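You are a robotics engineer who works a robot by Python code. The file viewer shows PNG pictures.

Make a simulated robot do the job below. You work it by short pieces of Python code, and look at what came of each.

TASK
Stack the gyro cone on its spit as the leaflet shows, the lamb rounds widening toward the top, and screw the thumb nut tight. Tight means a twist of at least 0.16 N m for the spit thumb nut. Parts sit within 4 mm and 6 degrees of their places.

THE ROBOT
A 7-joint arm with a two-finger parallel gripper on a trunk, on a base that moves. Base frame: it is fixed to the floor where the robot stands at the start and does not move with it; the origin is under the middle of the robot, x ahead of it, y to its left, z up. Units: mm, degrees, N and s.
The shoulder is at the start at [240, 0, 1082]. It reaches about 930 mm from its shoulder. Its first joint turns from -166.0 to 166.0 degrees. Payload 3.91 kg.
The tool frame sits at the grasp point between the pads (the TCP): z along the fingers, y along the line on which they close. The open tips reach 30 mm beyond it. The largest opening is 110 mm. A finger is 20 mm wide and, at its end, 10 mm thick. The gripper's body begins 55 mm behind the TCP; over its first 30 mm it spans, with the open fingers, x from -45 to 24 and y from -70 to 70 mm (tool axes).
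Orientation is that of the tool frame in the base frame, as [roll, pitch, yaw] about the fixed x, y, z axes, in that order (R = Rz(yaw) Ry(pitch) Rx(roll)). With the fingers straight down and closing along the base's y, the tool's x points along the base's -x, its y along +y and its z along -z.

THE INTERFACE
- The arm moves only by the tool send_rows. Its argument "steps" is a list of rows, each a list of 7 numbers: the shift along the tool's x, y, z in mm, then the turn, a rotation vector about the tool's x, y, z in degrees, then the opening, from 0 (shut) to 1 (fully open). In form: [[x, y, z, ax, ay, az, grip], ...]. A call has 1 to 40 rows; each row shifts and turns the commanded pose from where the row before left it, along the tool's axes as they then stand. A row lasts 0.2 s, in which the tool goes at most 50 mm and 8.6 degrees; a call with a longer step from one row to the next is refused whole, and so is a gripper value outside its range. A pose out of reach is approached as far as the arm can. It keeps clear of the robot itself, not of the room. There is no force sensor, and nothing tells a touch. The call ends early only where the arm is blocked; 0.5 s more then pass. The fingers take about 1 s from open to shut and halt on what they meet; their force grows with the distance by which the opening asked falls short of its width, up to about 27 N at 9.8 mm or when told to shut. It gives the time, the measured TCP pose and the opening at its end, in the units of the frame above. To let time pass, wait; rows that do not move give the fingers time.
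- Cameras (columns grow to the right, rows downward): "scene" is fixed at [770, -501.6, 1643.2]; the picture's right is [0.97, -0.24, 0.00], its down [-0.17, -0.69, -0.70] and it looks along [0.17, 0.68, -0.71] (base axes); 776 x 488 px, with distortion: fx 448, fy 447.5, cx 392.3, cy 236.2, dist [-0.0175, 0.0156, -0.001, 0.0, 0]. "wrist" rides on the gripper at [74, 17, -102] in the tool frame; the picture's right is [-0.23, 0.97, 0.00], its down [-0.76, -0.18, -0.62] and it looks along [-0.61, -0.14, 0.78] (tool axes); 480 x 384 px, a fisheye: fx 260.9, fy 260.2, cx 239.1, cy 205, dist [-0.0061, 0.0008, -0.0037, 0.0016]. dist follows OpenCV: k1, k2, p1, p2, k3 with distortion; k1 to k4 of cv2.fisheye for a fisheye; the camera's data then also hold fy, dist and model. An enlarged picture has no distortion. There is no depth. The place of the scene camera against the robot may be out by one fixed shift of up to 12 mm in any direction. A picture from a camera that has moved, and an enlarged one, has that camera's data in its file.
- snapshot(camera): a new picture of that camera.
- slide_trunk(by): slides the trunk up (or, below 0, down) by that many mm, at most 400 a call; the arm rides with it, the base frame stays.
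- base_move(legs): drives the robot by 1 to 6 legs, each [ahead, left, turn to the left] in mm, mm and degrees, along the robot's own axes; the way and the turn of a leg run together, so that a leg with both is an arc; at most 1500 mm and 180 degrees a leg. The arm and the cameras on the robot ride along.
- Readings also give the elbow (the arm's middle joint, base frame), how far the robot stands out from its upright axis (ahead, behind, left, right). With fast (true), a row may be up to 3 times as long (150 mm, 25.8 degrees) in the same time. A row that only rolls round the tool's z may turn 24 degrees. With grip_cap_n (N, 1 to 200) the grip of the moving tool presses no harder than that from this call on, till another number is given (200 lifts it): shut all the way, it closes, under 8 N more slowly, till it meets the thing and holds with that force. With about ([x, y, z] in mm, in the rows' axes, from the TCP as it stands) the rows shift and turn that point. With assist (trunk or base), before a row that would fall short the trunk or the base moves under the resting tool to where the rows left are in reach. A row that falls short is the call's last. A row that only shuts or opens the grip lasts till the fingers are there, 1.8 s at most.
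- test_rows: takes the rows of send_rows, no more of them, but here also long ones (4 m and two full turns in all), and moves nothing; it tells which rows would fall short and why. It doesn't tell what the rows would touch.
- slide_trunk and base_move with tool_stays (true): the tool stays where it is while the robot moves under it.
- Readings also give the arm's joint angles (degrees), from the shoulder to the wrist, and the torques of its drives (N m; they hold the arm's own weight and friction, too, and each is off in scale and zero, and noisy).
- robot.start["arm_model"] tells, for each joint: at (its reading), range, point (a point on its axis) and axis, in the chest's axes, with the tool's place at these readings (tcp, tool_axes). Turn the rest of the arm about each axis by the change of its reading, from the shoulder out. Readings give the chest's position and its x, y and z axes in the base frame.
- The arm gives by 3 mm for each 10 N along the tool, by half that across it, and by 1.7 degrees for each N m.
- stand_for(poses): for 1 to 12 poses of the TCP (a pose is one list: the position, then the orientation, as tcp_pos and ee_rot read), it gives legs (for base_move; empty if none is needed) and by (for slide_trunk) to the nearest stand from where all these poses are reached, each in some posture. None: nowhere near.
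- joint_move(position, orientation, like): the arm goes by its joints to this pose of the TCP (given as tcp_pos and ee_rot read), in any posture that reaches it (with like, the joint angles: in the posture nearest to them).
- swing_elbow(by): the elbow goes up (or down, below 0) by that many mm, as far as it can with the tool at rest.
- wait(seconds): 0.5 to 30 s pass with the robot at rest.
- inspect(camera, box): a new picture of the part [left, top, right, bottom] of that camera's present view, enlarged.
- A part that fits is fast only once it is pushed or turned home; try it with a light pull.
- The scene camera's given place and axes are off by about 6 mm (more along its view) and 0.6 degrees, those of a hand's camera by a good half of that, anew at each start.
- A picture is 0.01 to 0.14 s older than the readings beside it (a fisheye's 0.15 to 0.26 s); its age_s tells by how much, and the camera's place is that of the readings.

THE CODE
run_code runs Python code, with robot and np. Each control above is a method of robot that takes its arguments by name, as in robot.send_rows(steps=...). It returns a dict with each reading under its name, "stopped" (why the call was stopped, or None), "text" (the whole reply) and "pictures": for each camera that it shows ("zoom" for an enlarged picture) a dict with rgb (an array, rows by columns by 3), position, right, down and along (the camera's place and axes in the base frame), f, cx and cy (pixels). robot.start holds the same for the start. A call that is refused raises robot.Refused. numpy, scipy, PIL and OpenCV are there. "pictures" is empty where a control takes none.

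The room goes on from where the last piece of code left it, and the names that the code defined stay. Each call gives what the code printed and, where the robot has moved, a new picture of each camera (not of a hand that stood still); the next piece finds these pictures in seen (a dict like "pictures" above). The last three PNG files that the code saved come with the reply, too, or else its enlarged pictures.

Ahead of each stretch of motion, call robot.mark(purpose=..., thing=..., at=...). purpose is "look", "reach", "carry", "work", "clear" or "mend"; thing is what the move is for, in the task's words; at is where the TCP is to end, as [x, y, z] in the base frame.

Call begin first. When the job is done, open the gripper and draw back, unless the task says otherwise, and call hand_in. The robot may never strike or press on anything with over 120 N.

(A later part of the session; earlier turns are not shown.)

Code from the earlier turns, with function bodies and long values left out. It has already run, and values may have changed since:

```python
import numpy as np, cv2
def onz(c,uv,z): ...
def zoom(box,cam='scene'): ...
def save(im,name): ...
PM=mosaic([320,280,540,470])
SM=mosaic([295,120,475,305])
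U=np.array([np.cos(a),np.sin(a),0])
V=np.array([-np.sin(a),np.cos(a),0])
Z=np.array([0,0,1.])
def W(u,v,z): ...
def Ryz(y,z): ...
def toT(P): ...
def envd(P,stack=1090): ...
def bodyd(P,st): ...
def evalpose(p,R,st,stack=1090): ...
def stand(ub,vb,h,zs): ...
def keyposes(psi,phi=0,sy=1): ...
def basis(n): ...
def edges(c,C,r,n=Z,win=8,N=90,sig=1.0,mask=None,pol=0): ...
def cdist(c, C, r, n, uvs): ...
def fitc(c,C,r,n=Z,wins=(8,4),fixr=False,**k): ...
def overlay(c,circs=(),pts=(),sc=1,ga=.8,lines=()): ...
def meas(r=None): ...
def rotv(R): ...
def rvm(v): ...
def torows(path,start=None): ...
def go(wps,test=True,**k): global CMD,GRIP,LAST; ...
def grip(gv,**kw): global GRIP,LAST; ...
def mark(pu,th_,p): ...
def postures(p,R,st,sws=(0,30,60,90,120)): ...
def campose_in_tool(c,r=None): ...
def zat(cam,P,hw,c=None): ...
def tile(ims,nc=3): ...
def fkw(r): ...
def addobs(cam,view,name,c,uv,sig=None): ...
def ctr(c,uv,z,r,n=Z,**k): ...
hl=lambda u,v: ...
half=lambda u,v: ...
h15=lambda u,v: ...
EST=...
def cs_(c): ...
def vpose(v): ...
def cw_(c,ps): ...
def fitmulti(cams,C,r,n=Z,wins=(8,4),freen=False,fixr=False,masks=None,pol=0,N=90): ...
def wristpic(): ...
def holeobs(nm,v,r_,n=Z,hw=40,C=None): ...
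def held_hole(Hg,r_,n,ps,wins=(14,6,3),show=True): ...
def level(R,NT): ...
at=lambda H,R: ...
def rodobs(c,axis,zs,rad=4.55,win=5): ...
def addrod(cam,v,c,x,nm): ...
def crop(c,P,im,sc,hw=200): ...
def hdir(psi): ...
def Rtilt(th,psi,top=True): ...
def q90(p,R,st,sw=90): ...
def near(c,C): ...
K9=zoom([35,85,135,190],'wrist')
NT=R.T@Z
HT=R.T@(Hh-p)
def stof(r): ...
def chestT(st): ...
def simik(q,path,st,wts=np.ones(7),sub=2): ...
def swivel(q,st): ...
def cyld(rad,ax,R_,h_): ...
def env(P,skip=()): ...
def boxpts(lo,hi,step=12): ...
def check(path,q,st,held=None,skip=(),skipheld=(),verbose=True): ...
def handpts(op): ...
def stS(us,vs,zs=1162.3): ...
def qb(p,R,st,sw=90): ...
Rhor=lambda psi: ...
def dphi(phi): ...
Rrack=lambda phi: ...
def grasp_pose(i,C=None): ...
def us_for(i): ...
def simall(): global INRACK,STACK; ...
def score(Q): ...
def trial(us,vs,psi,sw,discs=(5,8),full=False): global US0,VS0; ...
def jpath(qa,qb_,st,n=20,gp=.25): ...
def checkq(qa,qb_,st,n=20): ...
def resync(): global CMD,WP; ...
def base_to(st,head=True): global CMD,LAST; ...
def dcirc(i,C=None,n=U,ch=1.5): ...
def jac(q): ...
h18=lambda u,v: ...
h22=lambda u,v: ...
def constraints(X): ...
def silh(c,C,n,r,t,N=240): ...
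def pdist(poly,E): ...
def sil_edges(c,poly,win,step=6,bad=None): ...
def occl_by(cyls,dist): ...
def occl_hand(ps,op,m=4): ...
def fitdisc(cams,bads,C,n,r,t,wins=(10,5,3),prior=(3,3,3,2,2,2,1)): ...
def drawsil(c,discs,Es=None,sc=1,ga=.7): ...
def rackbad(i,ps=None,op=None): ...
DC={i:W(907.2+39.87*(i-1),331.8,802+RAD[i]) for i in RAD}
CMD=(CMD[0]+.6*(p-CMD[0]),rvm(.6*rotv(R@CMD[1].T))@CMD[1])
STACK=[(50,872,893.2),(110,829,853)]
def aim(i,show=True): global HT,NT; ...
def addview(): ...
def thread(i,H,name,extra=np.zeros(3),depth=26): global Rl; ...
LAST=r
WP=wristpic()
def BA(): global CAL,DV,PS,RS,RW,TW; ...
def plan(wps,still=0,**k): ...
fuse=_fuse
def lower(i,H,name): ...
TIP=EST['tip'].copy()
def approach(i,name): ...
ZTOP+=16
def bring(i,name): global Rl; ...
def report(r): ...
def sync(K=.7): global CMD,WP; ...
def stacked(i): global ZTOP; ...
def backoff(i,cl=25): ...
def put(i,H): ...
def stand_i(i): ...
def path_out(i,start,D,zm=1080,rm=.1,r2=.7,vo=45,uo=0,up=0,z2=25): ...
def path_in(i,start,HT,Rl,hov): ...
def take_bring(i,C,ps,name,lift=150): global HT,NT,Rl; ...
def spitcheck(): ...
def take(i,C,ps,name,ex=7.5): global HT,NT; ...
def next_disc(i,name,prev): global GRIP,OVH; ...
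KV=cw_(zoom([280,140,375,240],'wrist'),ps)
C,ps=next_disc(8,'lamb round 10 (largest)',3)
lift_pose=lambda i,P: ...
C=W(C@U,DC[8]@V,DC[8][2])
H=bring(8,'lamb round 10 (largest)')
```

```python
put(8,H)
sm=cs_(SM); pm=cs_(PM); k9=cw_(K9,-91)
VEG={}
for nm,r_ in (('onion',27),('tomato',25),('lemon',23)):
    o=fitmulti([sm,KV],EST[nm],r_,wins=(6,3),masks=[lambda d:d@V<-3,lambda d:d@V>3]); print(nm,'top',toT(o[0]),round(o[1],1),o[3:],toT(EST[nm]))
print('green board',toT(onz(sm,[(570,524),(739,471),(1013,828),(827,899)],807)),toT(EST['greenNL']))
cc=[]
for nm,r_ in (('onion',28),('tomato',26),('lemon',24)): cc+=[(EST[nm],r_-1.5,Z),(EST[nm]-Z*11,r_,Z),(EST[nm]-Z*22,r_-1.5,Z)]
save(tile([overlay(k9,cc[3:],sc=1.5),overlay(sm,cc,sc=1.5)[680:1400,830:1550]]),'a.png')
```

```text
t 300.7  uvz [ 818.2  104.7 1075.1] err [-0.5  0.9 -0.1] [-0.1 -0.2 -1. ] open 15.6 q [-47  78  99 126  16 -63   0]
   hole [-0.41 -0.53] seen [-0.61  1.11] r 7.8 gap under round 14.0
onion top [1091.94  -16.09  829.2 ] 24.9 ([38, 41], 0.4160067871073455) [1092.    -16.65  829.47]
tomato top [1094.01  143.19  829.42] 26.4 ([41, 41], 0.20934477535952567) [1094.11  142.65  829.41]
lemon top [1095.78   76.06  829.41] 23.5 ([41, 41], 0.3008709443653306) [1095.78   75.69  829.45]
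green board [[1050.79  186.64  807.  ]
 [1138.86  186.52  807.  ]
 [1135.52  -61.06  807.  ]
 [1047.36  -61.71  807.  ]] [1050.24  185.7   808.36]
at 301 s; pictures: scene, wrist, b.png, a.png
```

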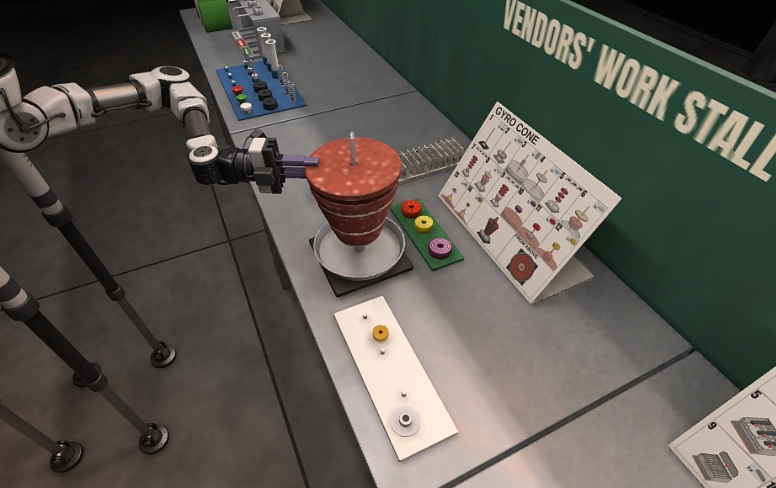

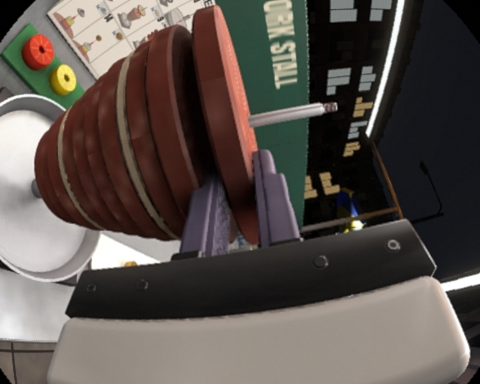

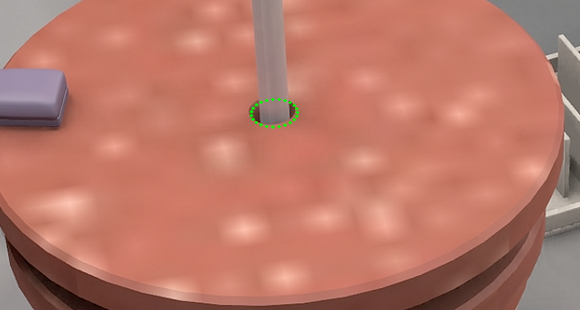

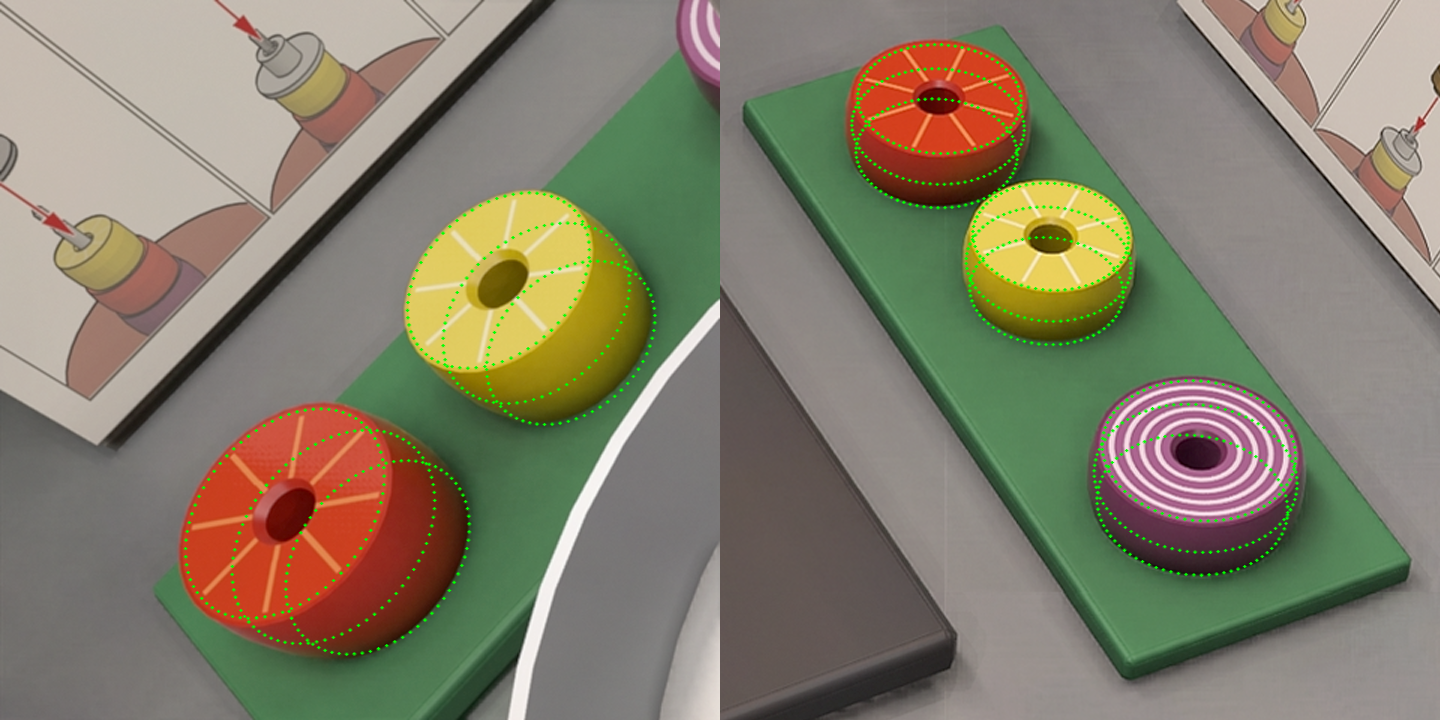

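```python
VR={'onion':30,'tomato':28,'lemon':25}; VH=20.3
def Rveg(yaw,th=30):
    w_=V*np.cos(np.radians(yaw))+U*np.sin(np.radians(yaw)); y=U*np.cos(np.radians(yaw))-V*np.sin(np.radians(yaw))
    return Ryz(y,-(Z*np.cos(np.radians(th))+w_*np.sin(np.radians(th))))
GV=np.array([5,0,22.8])  # contact point in the tool
def veg_grasp(nm,C=None): R=Rveg(20); C=EST[nm] if C is None else C; return C-Z*10-R@GV,R
def veg_in(start,HT,Rl,hov):
    p,R=start; c=p+R@HT; ah=lambda H,R_:H-R_@HT; Rm=R@rvm(rotv(R.T@Rl)*.4)
    c1=np.array([*(c+U*5+V*10)[:2],1130]); c2=hov+(c1-hov)*[1,1,0]*.4+Z*16
    return [(p+Z*35,R,0,25),(ah(c1,Rm),Rm,0),(ah(c2,Rl),Rl,0),(ah(hov,Rl),Rl,0,25)]
def veg_out(start,nm,op0):
    p,R=start; P,Rg=veg_grasp(nm); pre=P-Rg[:,2]*38; op=(2*VR[nm]+14)/110; Rm=R@rvm(rotv(R.T@Rg)*.6)
    p1=p-R[:,2]*35; c1=np.array([*(pre+U*8+V*25)[:2],1150]); mid=(p1+c1)/2; mid[2]=1195
    return [(p1,R,op0,22),(p1-R[:,2]*65,R,op),(mid+V*45,Rm,op),(c1,Rg,op),(pre+Z*50+U*4+V*12,Rg,op),(pre,Rg,op,25)]
p0,R0_=CMD; stN=stof(LAST); INRACK=set()
for us,yawS in ((560,0),(600,0),(640,0),(600,-25),(640,-25)):
    Sv=stS(us,380); D=np.array([Sv[0]-stN[0],Sv[1]-stN[1],0]); P,Rg=veg_grasp('onion'); tr=W(1125,240,1050)-D; p1=p0+Z*2-R0_[:,2]*46
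    wp=[(p1,R0_,.2,14),(p1-R0_[:,2]*12+V*45+Z*15,R0_@rvm(rotv(R0_.T@Rg)*.3),.3),(tr,Rg,.67)]
    print(us,yawS); q,_,_=check(plan(wp,g0=.2)[4:],LAST['joint angles'],stN); pre=P-Rg[:,2]*38
    q,_,_=check(plan([(pre+Z*50+U*6+V*30,Rg,.67),(pre,Rg,.67)],start=(tr+D,Rg),g0=.67),q,Sv)
    HTv=Rg.T@(EST['onion']-Z*10-P); Rl=Rveg(yawS)
    pa=plan(veg_in((P,Rg),HTv,Rl,TIP+Z*20)+[(TIP-Z*79-Rl@HTv,Rl,0)],start=(P,Rg),g0=0); q,_,_=check(pa[2:],q,Sv,(HTv,Rg.T@Z,30,60),skipheld=('veg','spit','stack','table'))
```

```text
560 0
   n 13 marg [101.  20.  48.   9.  40.  34. 104.] |J6|min 44.0 step 17.0 sw 93 q [ -46.   97.   88.   78. -124.  -81.   68.] {'arm': (110, 'stack', 12), 'body': (82, 'stack', 11), 'fing': (24, 'stack', 0)}
   n 9 marg [118.  28.  49.  62.  40.  34. 104.] |J6|min 63.0 step 5.0 sw 94 q [ -18.   84.   98.   64. -114.  -63.   61.] {'arm': (49, 'stack', 8), 'body': (65, 'leaf', 8), 'fing': (15, 'veg', 8)}
   n 16 marg [119.   5.  50.  27.  37.  39. 115.] |J6|min 51.0 step 10.0 sw 111 q [ -44.  116.   86.  120. -117.  -51.    5.] {'arm': (26, 'spit', 15), 'body': (9, 'spit', 15), 'fing': (1, 'stack', 15), 'held': (91, 'leaf', 0)}
600 0
   n 13 marg [100.  20.  48.   9.  41.  37. 109.] |J6|min 44.0 step 16.0 sw 93 q [ -51.   97.   88.   88. -123.  -78.   63.] {'arm': (115, 'stack', 12), 'body': (83, 'stack', 12), 'fing': (24, 'stack', 0)}
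   n 9 marg [113.  27.  47.  58.  41.  37. 109.] |J6|min 59.0 step 5.0 sw 95 q [ -22.   85.  100.   75. -111.  -59.   53.] {'arm': (62, 'stack', 8), 'body': (65, 'leaf', 8), 'fing': (15, 'veg', 8)}
   n 16 marg [118.   4.  48.  21.  38.  43. 123.] |J6|min 49.0 step 9.0 sw 113 q [ -45.  118.   84.  126. -115.  -49.   -2.] {'arm': (26, 'spit', 15), 'body': (9, 'spit', 15), 'fing': (1, 'stack', 15), 'held': (91, 'leaf', 0)}
640 0
   n 13 marg [100.  21.  48.   9.  41.  39. 113.] |J6|min 45.0 step 16.0 sw 94 q [ -55.   97.   87.   98. -123.  -76.   59.] {'arm': (122, 'stack', 0), 'body': (91, 'stack', 12), 'fing': (24, 'stack', 0)}
   n 9 marg [108.  27.  45.  49.  41.  40. 113.] |J6|min 55.0 step 5.0 sw 96 q [ -25.   86.  102.   85. -108.  -55.   46.] {'arm': (67, 'stack', 6), 'body': (65, 'leaf', 8), 'fing': (15, 'veg', 8)}
   n 16 marg [117.   3.  47.  16.  38.  46. 130.] |J6|min 47.0 step 9.0 sw 115 q [ -45.  120.   81.  131. -114.  -47.   -9.] {'arm': (26, 'spit', 15), 'body': (9, 'spit', 15), 'fing': (1, 'stack', 15), 'held': (91, 'leaf', 0)}
600 -25
   n 13 marg [100.  20.  48.   9.  41.  37. 109.] |J6|min 44.0 step 16.0 sw 93 q [ -51.   97.   88.   88. -123.  -78.   63.] {'arm': (115, 'stack', 12), 'body': (83, 'stack', 12), 'fing': (24, 'stack', 0)}
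   n 9 marg [113.  27.  47.  58.  41.  37. 109.] |J6|min 59.0 step 5.0 sw 95 q [ -22.   85.  100.   75. -111.  -59.   53.] {'arm': (62, 'stack', 8), 'body': (65, 'leaf', 8), 'fing': (15, 'veg', 8)}
   n 16 marg [114. -10.  48.  16.  43.  48. 125.] |J6|min 39.0 step 14.0 sw 130 q [ -45.  134.   87.  131. -107.  -39.  -38.] {'arm': (26, 'spit', 15), 'body': (9, 'spit', 15), 'fing': (1, 'stack', 15), 'held': (94, 'leaf', 0)}
640 -25
   n 13 marg [100.  21.  48.   9.  41.  39. 113.] |J6|min 45.0 step 16.0 sw 94 q [ -55.   97.   87.   98. -123.  -76.   59.] {'arm': (122, 'stack', 0), 'body': (91, 'stack', 12), 'fing': (24, 'stack', 0)}
   n 9 marg [108.  27.  45.  49.  41.  40. 113.] |J6|min 55.0 step 5.0 sw 96 q [ -25.   86.  102.   85. -108.  -55.   46.] {'arm': (67, 'stack', 6), 'body': (65, 'leaf', 8), 'fing': (15, 'veg', 8)}
   n 16 marg [113. -12.  47.  11.  44.  50. 126.] |J6|min 38.0 step 13.0 sw 133 q [ -46.  136.   83.  136. -106.  -38.  -46.] {'arm': (26, 'spit', 15), 'body': (9, 'spit', 15), 'fing': (1, 'stack', 15), 'held': (94, 'leaf', 0)}
at 301 s; pictures: none, as the robot has not moved
```

```python
def simveg(us,yawS,rm):
    Sv=stS(us,380); D=np.array([Sv[0]-stN[0],Sv[1]-stN[1],0]); P,Rg=veg_grasp('onion'); tr=W(1125,240,1050)-D; p1=p0+Z*2-R0_[:,2]*46
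    wp=[(p1,R0_,.2,14),(p1-R0_[:,2]*12+V*45+Z*15,R0_@rvm(rotv(R0_.T@Rg)*rm),.3),(tr,Rg,.67)]
    q,m,b=check(plan(wp,g0=.2)[4:],LAST['joint angles'],stN,verbose=False); pre=P-Rg[:,2]*38; print(us,yawS,rm,m.min().round(),b)
    q,_,_=check(plan([(pre+Z*50+U*6+V*30,Rg,.67),(pre,Rg,.67)],start=(tr+D,Rg),g0=.67),q,Sv,verbose=False)
    for k,nm in enumerate(('onion','tomato','lemon')):
        P,Rg=veg_grasp(nm); HTv=Rg.T@(EST[nm]-Z*10-P); Rl=Rveg(yawS)
        pa=plan(veg_in((P,Rg),HTv,Rl,TIP+Z*20)+[(TIP-Z*(79-20*k)-Rl@HTv,Rl,0)],start=(P,Rg),g0=0); q,m,b=check(pa[2:],q,Sv,(HTv,Rg.T@Z,30,60),skipheld=('veg','spit','stack','table'),verbose=False); print('  ',nm,m.round(),round(swivel(q,Sv)),b['arm'],b['body'])
        if k<2:
            pa=plan(veg_out(pa[-1][:2],('tomato','lemon')[k],.62),start=pa[-1][:2],g0=.62); q,m,b=check(pa[2:],q,Sv,verbose=False); print('     out',len(pa),m.round(),round(swivel(q,Sv)),b)
simveg(590,20,.55); simveg(590,35,.55)
```

```text
590 20 0.55 10.0 {'arm': (113, 'stack', 12), 'body': (82, 'stack', 12), 'fing': (21, 'stack', 0)}
   onion [123.  14.  52.  29.  37.  34. 121.] 97 (26, 'spit', 15) (9, 'spit', 15)
     out 17 [113.  18.  52.  31.  36.  28. 111.] 86 {'arm': (78, 'spit', 0), 'body': (59, 'rack', 14), 'fing': (15, 'veg', 14)}
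   tomato [121.  15.  54.  30.  37.  29. 115.] 96 (40, 'spit', 15) (25, 'spit', 15)
     out 17 [117.  17.  52.  33.  36.  30. 115.] 87 {'arm': (88, 'spit', 0), 'body': (71, 'leaf', 14), 'fing': (15, 'veg', 14)}
   lemon [124.  16.  54.  32.  38.  31. 118.] 94 (55, 'spit', 14) (42, 'spit', 14)
590 35 0.55 10.0 {'arm': (113, 'stack', 12), 'body': (82, 'stack', 12), 'fing': (21, 'stack', 0)}
   onion [126.  17.  52.  35.  34.  29. 119.] 92 (26, 'spit', 15) (9, 'spit', 15)
     out 17 [116.  20.  52.  38.  34.  27. 111.] 87 {'arm': (76, 'spit', 0), 'body': (59, 'rack', 14), 'fing': (15, 'veg', 14)}
   tomato [121.  18.  54.  36.  33.  26. 114.] 92 (40, 'spit', 15) (25, 'spit', 15)
     out 16 [120.  19.  51.  41.  33.  29. 115.] 88 {'arm': (92, 'stack', 10), 'body': (71, 'leaf', 13), 'fing': (15, 'veg', 13)}
   lemon [127.  18.  53.  37.  34.  27. 117.] 91 (55, 'spit', 14) (42, 'spit', 14)
at 301 s; pictures: none, as the robot has not moved
```

```python
Sv=stS(590,380); D=np.array([Sv[0]-stN[0],Sv[1]-stN[1],0]); P,Rg=veg_grasp('onion'); tr=W(1125,245,1050)-D; p1=p0+Z*2-R0_[:,2]*48
GRIP=23/110
mark('reach','onion',P)
go([(p0+Z*2,R0_,None,.8),(p1,R0_,None,14),(p1-R0_[:,2]*12+V*45+Z*15,R0_@rvm(rotv(R0_.T@Rg)*.55),.3),(tr,Rg,.67)])
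base_to((Sv[0],Sv[1],stN[2]))
pre=P-Rg[:,2]*38; wp=[(pre+Z*50+U*6+V*30,Rg,.67),(pre,Rg,.67,25)]
_,m,b=check(plan(wp),LAST['joint angles'],stof(LAST)); assert m.min()>5 and min(v[0] for v in b.values())>10
go(wp,still=2); sync(.3)
RT={'onion':28,'tomato':26.3,'lemon':23.5}
def veg_look(nm):
    ps=fuse(LAST,WP); zz=cw_(zat('wrist',EST[nm]-Z*8,62,cw_(WP,ps)),ps)
    C,r_,E,e=fitc(zz,EST[nm],RT[nm],wins=(10,4,2)); Ch,rh,E,e2=fitc(zz,C,8,wins=(4,2))
    print('   top shift',toT(C-EST[nm]),round(r_,1),round(e,2),'hole',toT(Ch-EST[nm]),round(rh,1),'in tool',ps[1].T@(C-Z*10-ps[0]))
    zk=cs_(zat('scene',np.array([*TIP[:2],ZTOP]),70))
    save(tile([overlay(zz,[(C,r_,Z),(Ch,rh,Z)],ga=.7),overlay(zk,[(np.array([*TIP[:2],ZTOP]),STACK[-1][0]-2,Z)],ga=.7)]),'a.png')
    return C,ps
C,ps=veg_look('onion')
```

```text
t 306.1  uvz [ 839.5  248.3 1051.3] err [-1.6  2.5  1.3] [ 0.1 -0.   0.1] open 73.0 q [ -50   95   85   86 -121  -81   64]
base [261.6, 491.2, 0.8] aim [261.1 491.3]
t 308.4  uvz [1128.6  249.3 1050.4] err [2.5 1.9 0.4] [ 0.2 -0.   0.3] open 73.0 q [ -50   95   85   86 -121  -81   64]
   n 10 marg [115.  30.  50.  61.  43.  34. 109.] |J6|min 61.0 step 5.0 sw 91 q [ -20.   82.   97.   73. -109.  -61.   54.] {'arm': (59, 'stack', 9), 'body': (65, 'leaf', 9), 'fing': (15, 'veg', 9)}
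t 310.9  uvz [1098.9    7.9  876.4] err [-2.   0.   1.8] [0.1 0.2 0.1] open 73.0 q [ -21   82   96   73 -108  -62   53]
   top shift [-0.06  0.52  0.  ] 26.7 0.49 hole [-0.16  0.52  0.  ] 8.6 in tool [ 6.36  1.39 61.87]
at 311 s; pictures: scene, wrist, a.png
```

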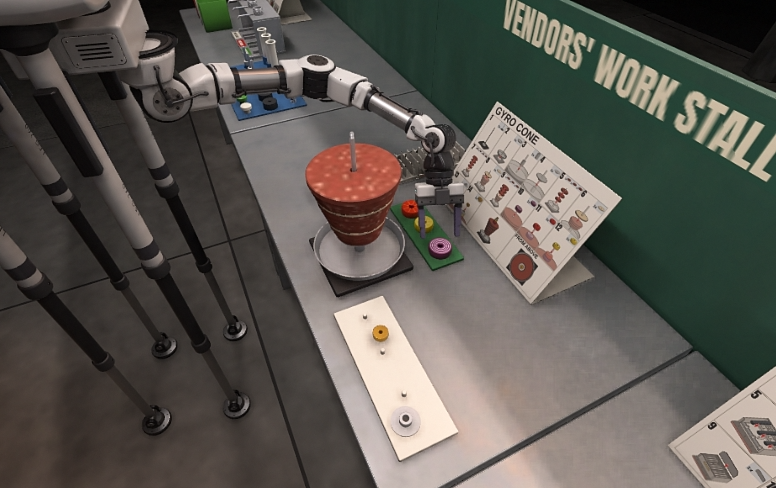

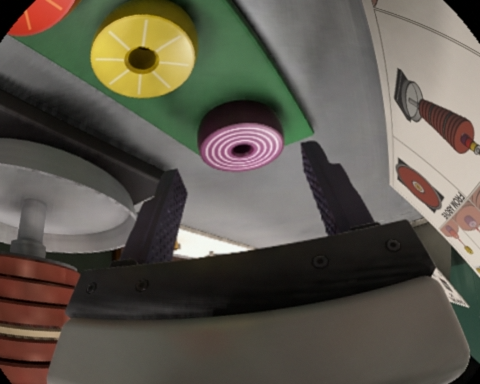

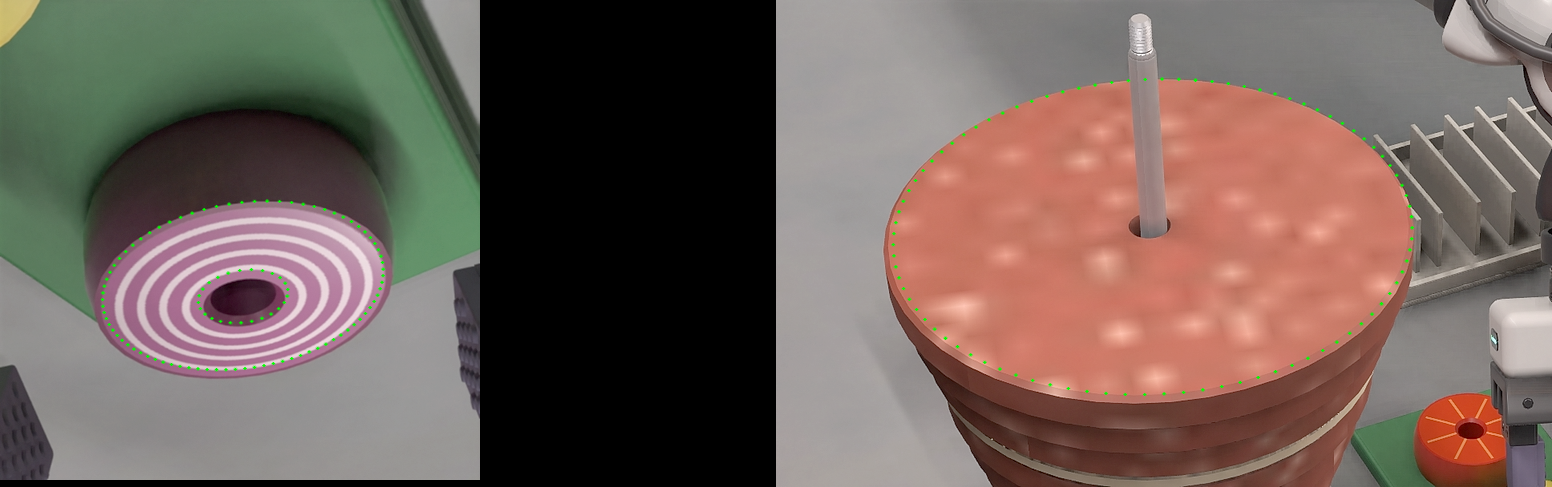

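```python
def veg_take(nm,C,ps):
    global HT,NT,Rl
    p,R=ps; P,Rg=veg_grasp(nm,C); Pt=CMD[0]+P-(p-.4*(p-CMD[0])); op=(2*VR[nm]+12)/110
    mark('reach',nm,Pt); go([(Pt,Rg,op,15)]); grip(0); sync(.3)
    p,R=fuse(LAST,WP); HT=R.T@(C-Z*10-p); print('   HT',HT); HT[1]=0; NT=R.T@Z
    Rl=level(Rveg(30),NT); wp=veg_in(CMD,HT,Rl,TIP+Z*20)
    _,m,b=check(plan(wp)[2:],LAST['joint angles'],stof(LAST),(HT,NT,VR[nm],20),skipheld=('veg','table'),skip=('veg',),verbose=False); print('  ',m.min().round(),b)
    assert m.min()>5 and min(v[0] for v in b.values())>6
    mark('carry',nm,np.array([*TIP[:2],ZTOP+10])-Rl@HT); go(wp,still=2); sync(.3); return veg_aim(nm)
def veg_aim(nm):
    global HT,NT
    ps=fuse(LAST,WP); p,R=ps; Cg=p+R@(HT+NT*10); n=R@NT
    zs=cs_(zat('scene',Cg-Z*10,64)); zw=cw_(zat('wrist',Cg-Z*10,70,cw_(WP,ps)),ps)
    o=fitmulti([zs,zw],Cg,RT[nm],n,wins=(10,4,2),freen=True); h_=fitmulti([zs,zw],o[0],8.2,o[2],wins=(4,2))
    Cc=h_[0]-o[2]*10; ro=rodobs(zw,TIP,[1140,1135]); 
    print('   top-tip',toT(o[0]-TIP),'r',round(o[1],1),'tilt',np.degrees(toT(o[2])[:2]).round(1),'hole-tip',toT(h_[0]-TIP),round(h_[1],1),'e',round(o[4],2),round(h_[4],2),'rod',[round(float(x[1]),1) for x in ro],'slip',R.T@(Cc-p)-HT)
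    HT=R.T@(Cc-p); NT=R.T@o[2]; cc=[o[:3],h_[:3],(TIP,2.9,Z)]
    save(tile([crop(zs,Cg-Z*12,overlay(zs,cc,sc=2,ga=.7),2,240),overlay(zw,cc,ga=.7)]),'a.png'); return Cc
RT['onion']=26.7
H=veg_take('onion',C,ps)
```

```text
t 312.7  uvz [1094.7   -9.1  841.3] err [-0.3  0.4  0.3] [ 0.1 -0.3 -0. ] open 71.8 q [ -18   79   98   70 -106  -59   54]
t 313.9  uvz [1094.8   -9.3  841.2] err [-0.2  0.3  0.2] [ 0.1 -0.3 -0. ] open 58.1 q [ -18   79   98   70 -106  -59   54]
   HT [ 4.85 -0.43 22.41]
   16.0 {'arm': (50, 'stack', 0), 'body': (47, 'stack', 2), 'fing': (12, 'spit', 12), 'held': (11, 'spit', 13)}
t 317.8  uvz [ 909.5   65.8 1200.8] err [-0.7  1.7 -0.2] [-0.4 -0.  -0.1] open 57.8 q [ -37  108   70  107 -130  -77   33]
   top-tip [-0.34  0.91 30.24] r 24.5 tilt [1.6 1. ] hole-tip [-0.03  1.36 30.68] 8.9 e 0.41 0.59 rod [0.3, 0.3] slip [ 0.28 -0.52 -0.8 ]
at 318 s; pictures: scene, wrist, a.png
```

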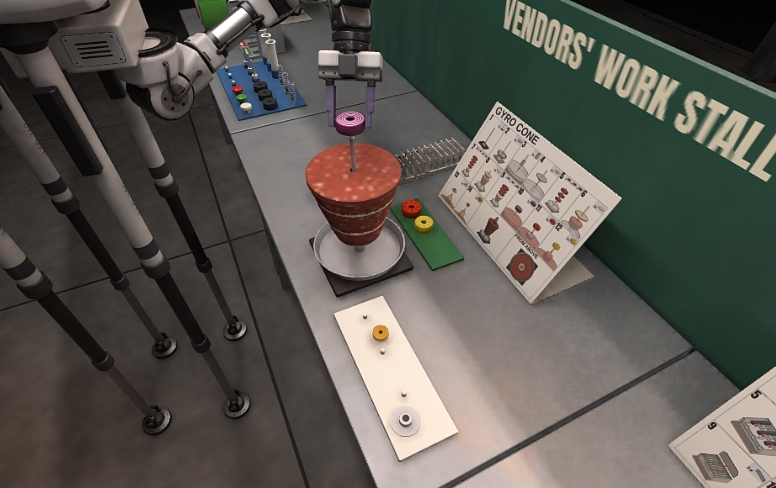

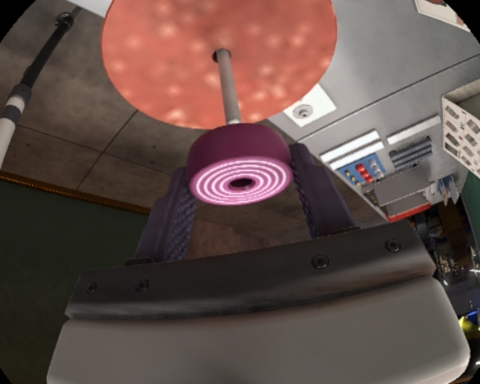

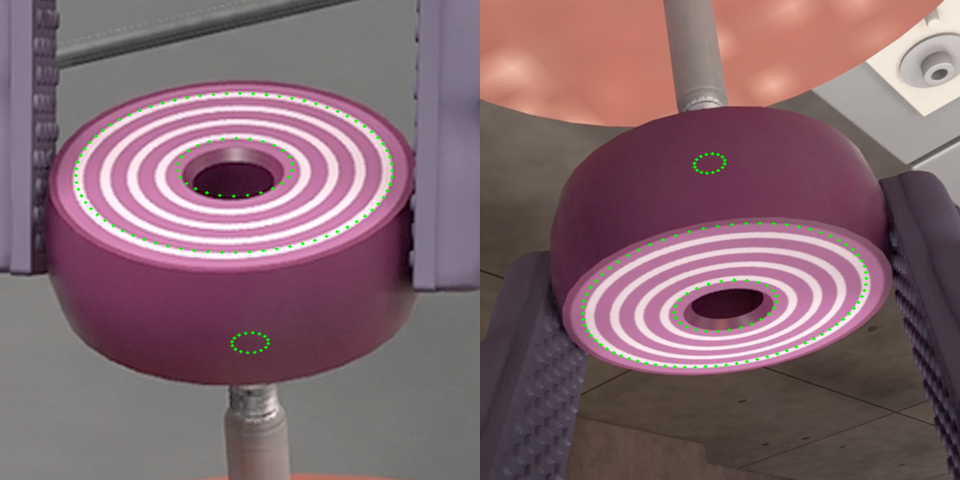

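```python
def veg_put(nm,H,hh=10.1,lv=.5):
    p,R=fuse(LAST,WP); d=TIP-(H-.5*(p-CMD[0])); d[2]=0; assert np.linalg.norm(d)<6
    n=R@NT; R2=rvm(np.degrees(np.cross(n,Z))*lv)@CMD[1]; P1=CMD[0]+CMD[1]@HT+d-R2@HT
    dz=H[2]-(ZTOP+hh+.6); z1=min(H[2]-TIP[2]+10,dz-8)
    wp=[(P1-Z*2,R2,0,3),(P1-Z*z1,R2,0,11),(P1-Z*(dz-7),R2,0,22),(P1-Z*dz,R2,0,8)]
    go(wp,still=1); sync(.3); ps=fuse(LAST,WP); p,R=ps; Hh=p+R@HT; print('   centre',toT(Hh-TIP)[:2],'gap',round(Hh[2]-hh-ZTOP,1))
    zs=cs_(zat('scene',Hh,64)); zw=cw_(zat('wrist',Hh,70,cw_(WP,ps)),ps); cc=[(Hh+Z*hh,8,Z),(TIP,2.9,Z)]
    save(tile([crop(zs,Hh+Z*8,overlay(zs,cc,sc=2,ga=.7),2,240),overlay(zw,cc,ga=.7)]),'b.png')
veg_put('onion',H-W(.2,.3,0))
```

```text
t 319.9  uvz [ 910.    63.6 1102. ] err [-0.4  0.2 -0.4] [-0.3  0.  -0. ] open 57.8 q [ -38  102   80  115 -120  -69   33]
   centre [-0.28  0.44] gap 0.2
at 320 s; pictures: scene, wrist, b.png
```

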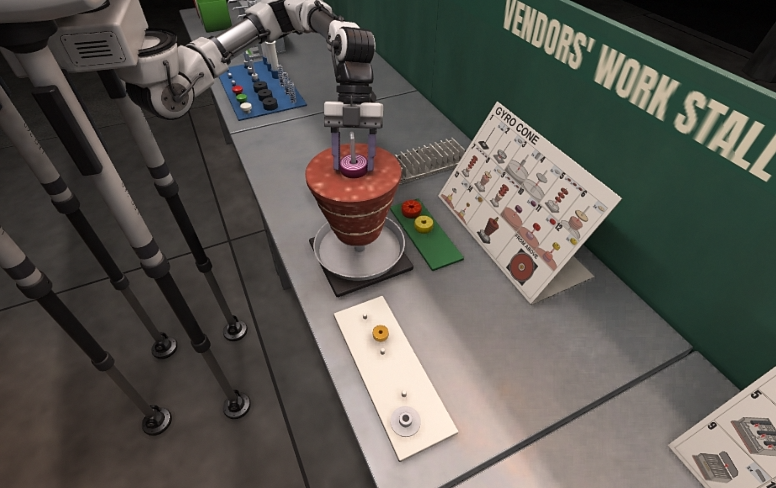

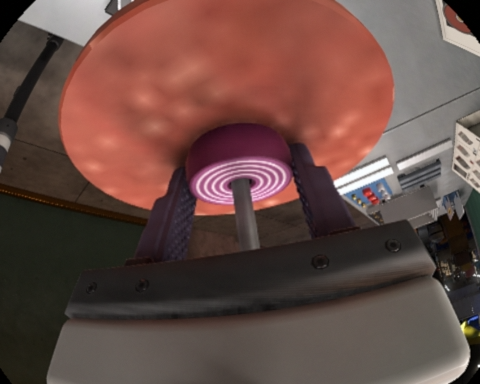

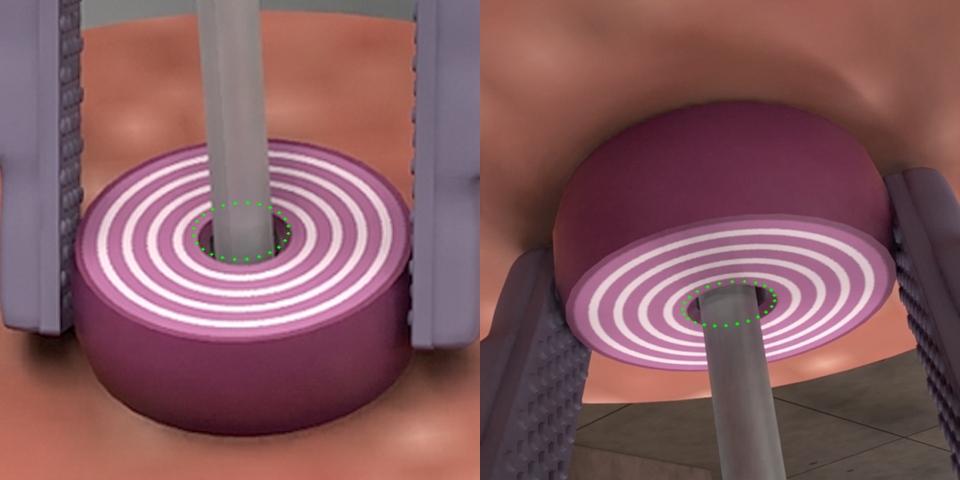

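```python
def veg_next(prev,nm):
    global ZTOP
    STACK.append((VR[prev],ZTOP,ZTOP+20.2)); ZTOP+=20.2; op0=(2*VR[prev]+10)/110
    wp=veg_out(CMD,nm,op0); pa=plan(wp,g0=op0)
    _,m,b=check(pa[2:],LAST['joint angles'],stof(LAST),verbose=False); print('  ',m.min().round(),b); assert m.min()>5 and min(v[0] for v in b.values())>8
    mark('clear',prev,wp[1][0]); grip(op0); mark('reach',nm,veg_grasp(nm)[0]); go(wp,still=2); sync(.3); return veg_look(nm)
C,ps=veg_next('onion','tomato')
```

```text
19.0 {'arm': (76, 'spit', 0), 'body': (59, 'rack', 14), 'fing': (15, 'veg', 14)}
t 320.7  uvz [ 910.2   63.6 1102.1] err [-0.   0.2 -0.2] [ 0.2 -0.2  0.1] open 69.9 q [ -38  102   80  115 -120  -69   33]
t 325.4  uvz [1100.3  165.8  873.1] err [-2.8 -1.3 -1.5] [-0.2  0.1  0.2] open 69.9 q [ -43   80   96   88 -106  -67   60]
   top shift [-0.22  0.23  0.  ] 26.4 0.23 hole [-0.29  0.17  0.  ] 7.8 in tool [ 5.99  1.12 59.07]
at 325 s; pictures: scene, wrist, a.png
```

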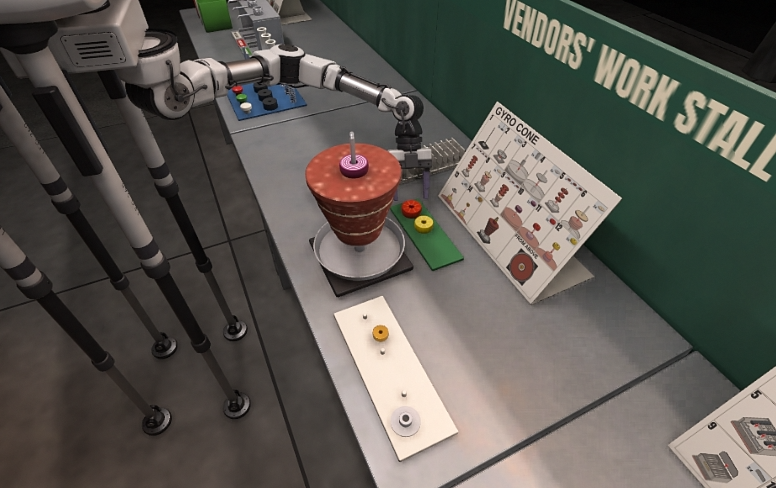

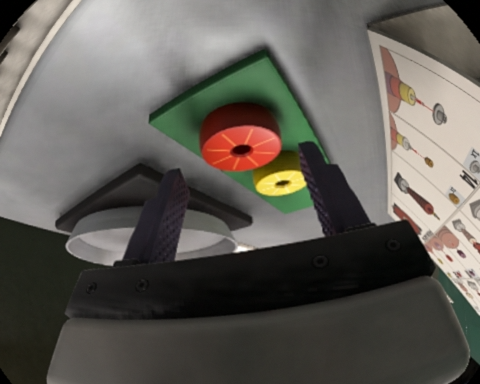

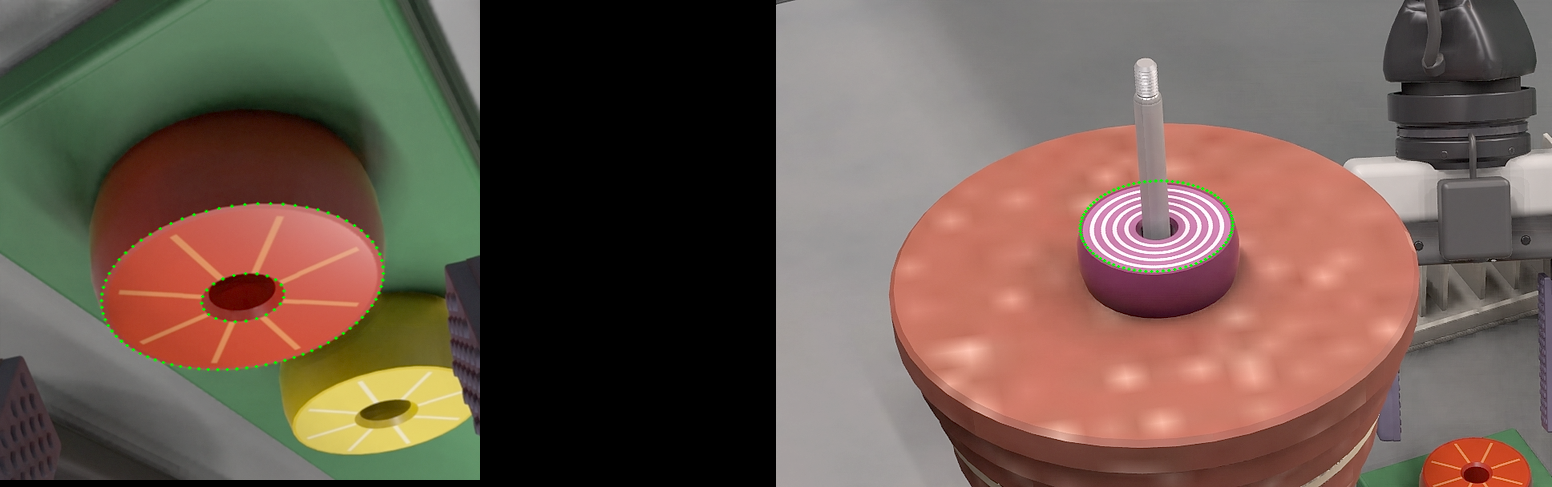

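```python
H=veg_take('tomato',C,ps)
```

```text
t 326.9  uvz [1095.6  149.5  842.3] err [-1.5 -0.4  0.2] [ 0.3 -0.3 -0. ] open 68.0 q [ -41   77   97   87 -103  -65   60]
t 327.9  uvz [1095.5  149.5  842.3] err [-1.5 -0.5  0.2] [ 0.3 -0.3 -0. ] open 54.7 q [ -41   77   97   87 -103  -65   60]
   HT [ 5.18  0.29 23.31]
   17.0 {'arm': (104, 'stack', 1), 'body': (90, 'stack', 2), 'fing': (13, 'spit', 13), 'held': (11, 'spit', 13)}
t 331.6  uvz [ 909.7   64.5 1202.7] err [-0.6  0.4  0.7] [-0.1  0.2  0.1] open 54.7 q [ -36  108   69  107 -129  -78   32]
   top-tip [ 0.53  0.3  31.73] r 26.4 tilt [0.2 0.1] hole-tip [ 0.5   0.35 31.81] 7.8 e 0.27 0.44 rod [0.3, 0.3] slip [-0.19 -0.16 -0.72]
at 332 s; pictures: scene, wrist, a.png
```

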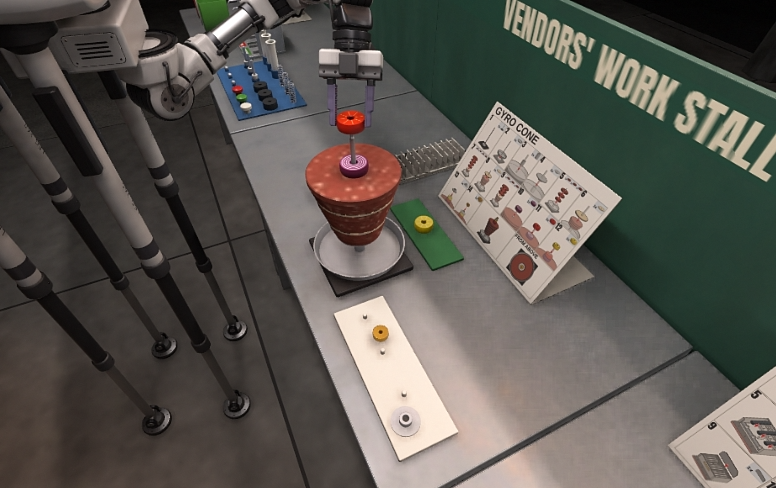

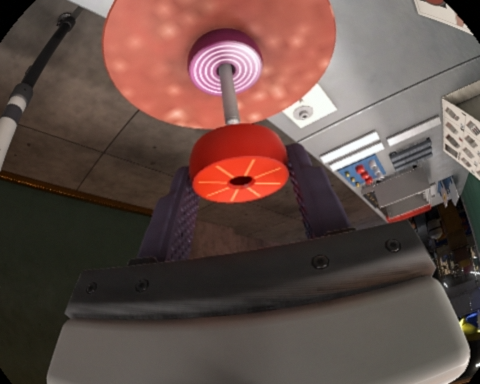

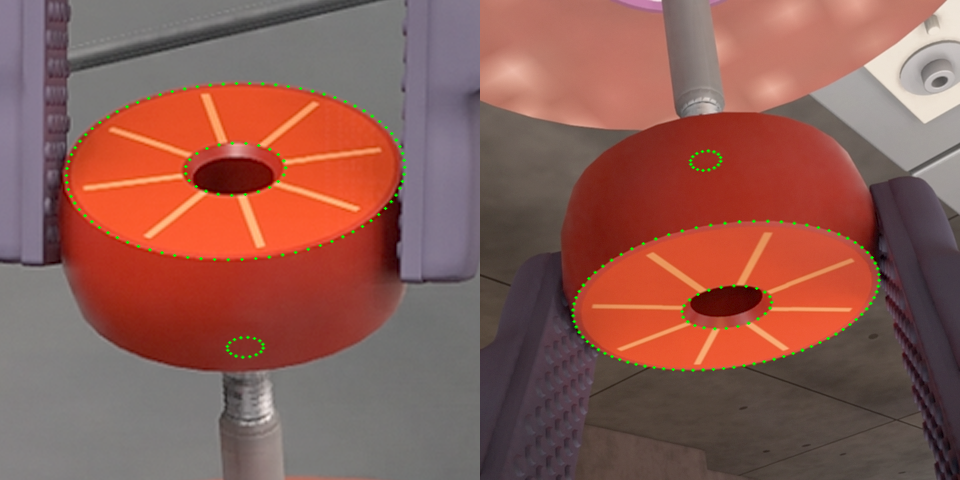

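```python
veg_put('tomato',H); C,ps=veg_next('tomato','lemon')
```

```text
t 333.5  uvz [ 909.9   64.5 1124.7] err [-0.3  0.6  2.1] [0.3 0.  0. ] open 54.7 q [ -38  103   77  113 -122  -71   33]
   centre [-0.5   1.16] gap 1.5
   18.0 {'arm': (86, 'spit', 0), 'body': (71, 'leaf', 14), 'fing': (15, 'veg', 14)}
t 334.3  uvz [ 909.9   64.6 1124.5] err [-0.2  0.4  1.4] [0.2 0.  0. ] open 65.5 q [ -38  103   77  113 -122  -71   33]
t 338.2  uvz [1102.9   99.8  874.5] err [-1.8 -0.4 -0.1] [ 0.   0.2 -0.4] open 64.9 q [ -34   81   96   82 -107  -65   57]
   top shift [-1.52 -2.18  0.  ] 23.8 0.23 hole [-1.55 -2.26  0.  ] 8.0 in tool [ 4.29  0.64 61.76]
at 338 s; pictures: scene, wrist, b.png, a.png
```

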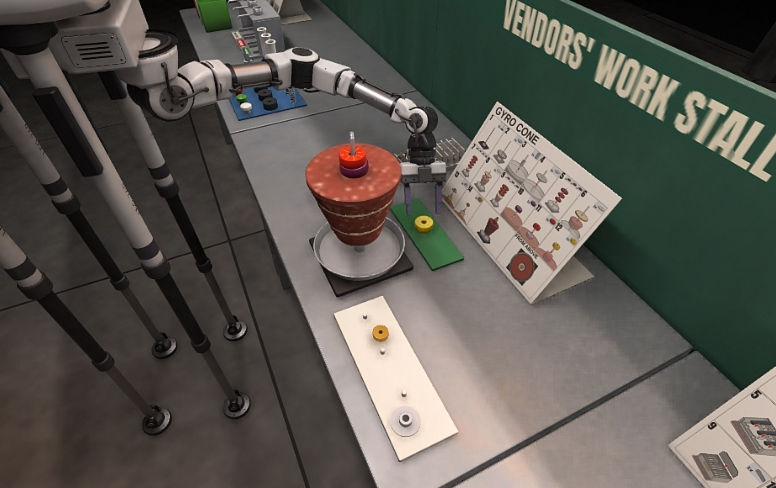

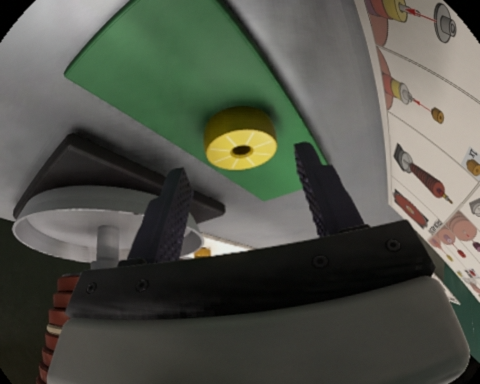

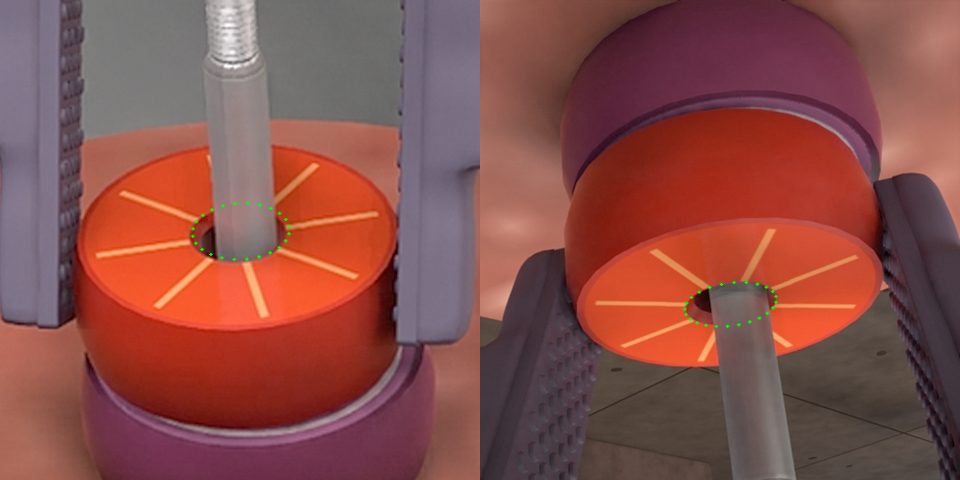

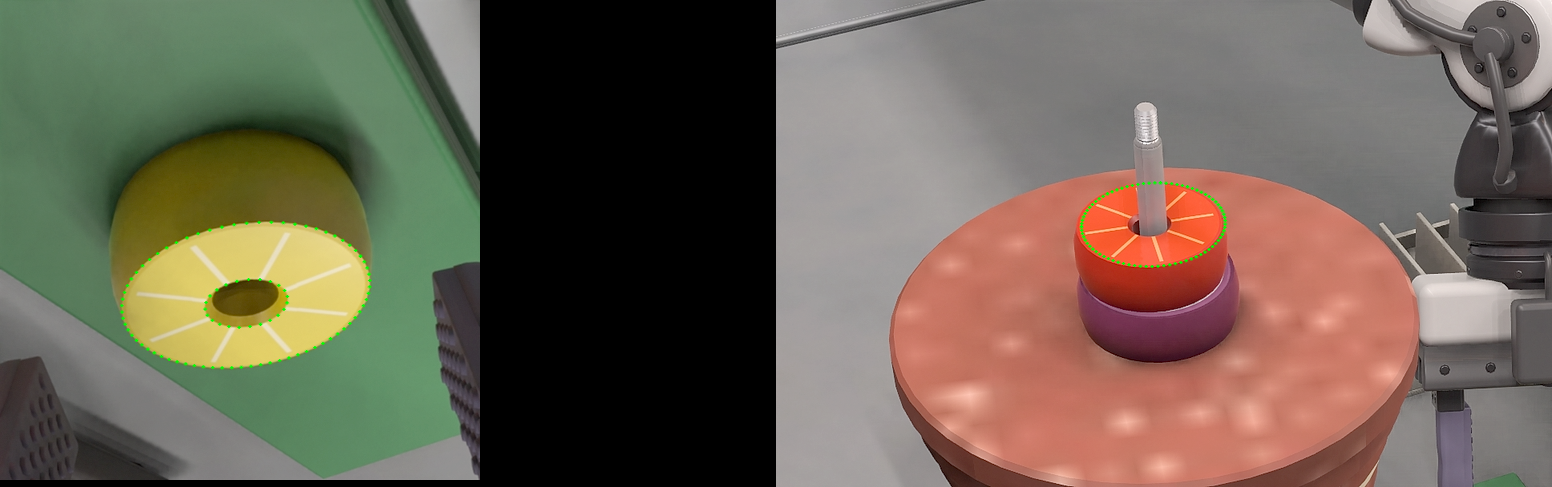

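```python
H=veg_take('lemon',EST['lemon']+W(-.9,-.7,.9),ps)
```

```text
t 339.8  uvz [1098.4   82.3  841.7] err [ 0.6  0.2 -0.7] [-0.  -0.3  0.1] open 76.8 q [ -32   78   97   81 -104  -62   56]
t 340.9  uvz [1098.5   82.4  841.6] err [ 0.6  0.3 -0.8] [-0.  -0.3  0.1] open 48.3 q [ -32   78   97   81 -104  -62   56]
   HT [ 4.43 -1.26 22.18]
   17.0 {'arm': (72, 'stack', 1), 'body': (56, 'stack', 2), 'fing': (12, 'spit', 12), 'held': (11, 'spit', 13)}
t 344.6  uvz [ 910.8   63.9 1200.8] err [ 0.3 -0.4  0.2] [ 0.   0.2 -0. ] open 48.3 q [ -36  107   69  107 -128  -78   32]
   top-tip [ 1.39 -0.24 30.78] r 23.3 tilt [0.1 0. ] hole-tip [ 1.42 -0.18 30.85] 7.8 e 0.26 0.3 rod [0.3, 0.3] slip [ 0.76 -0.11 -0.83]
at 345 s; pictures: scene, wrist, a.png
```

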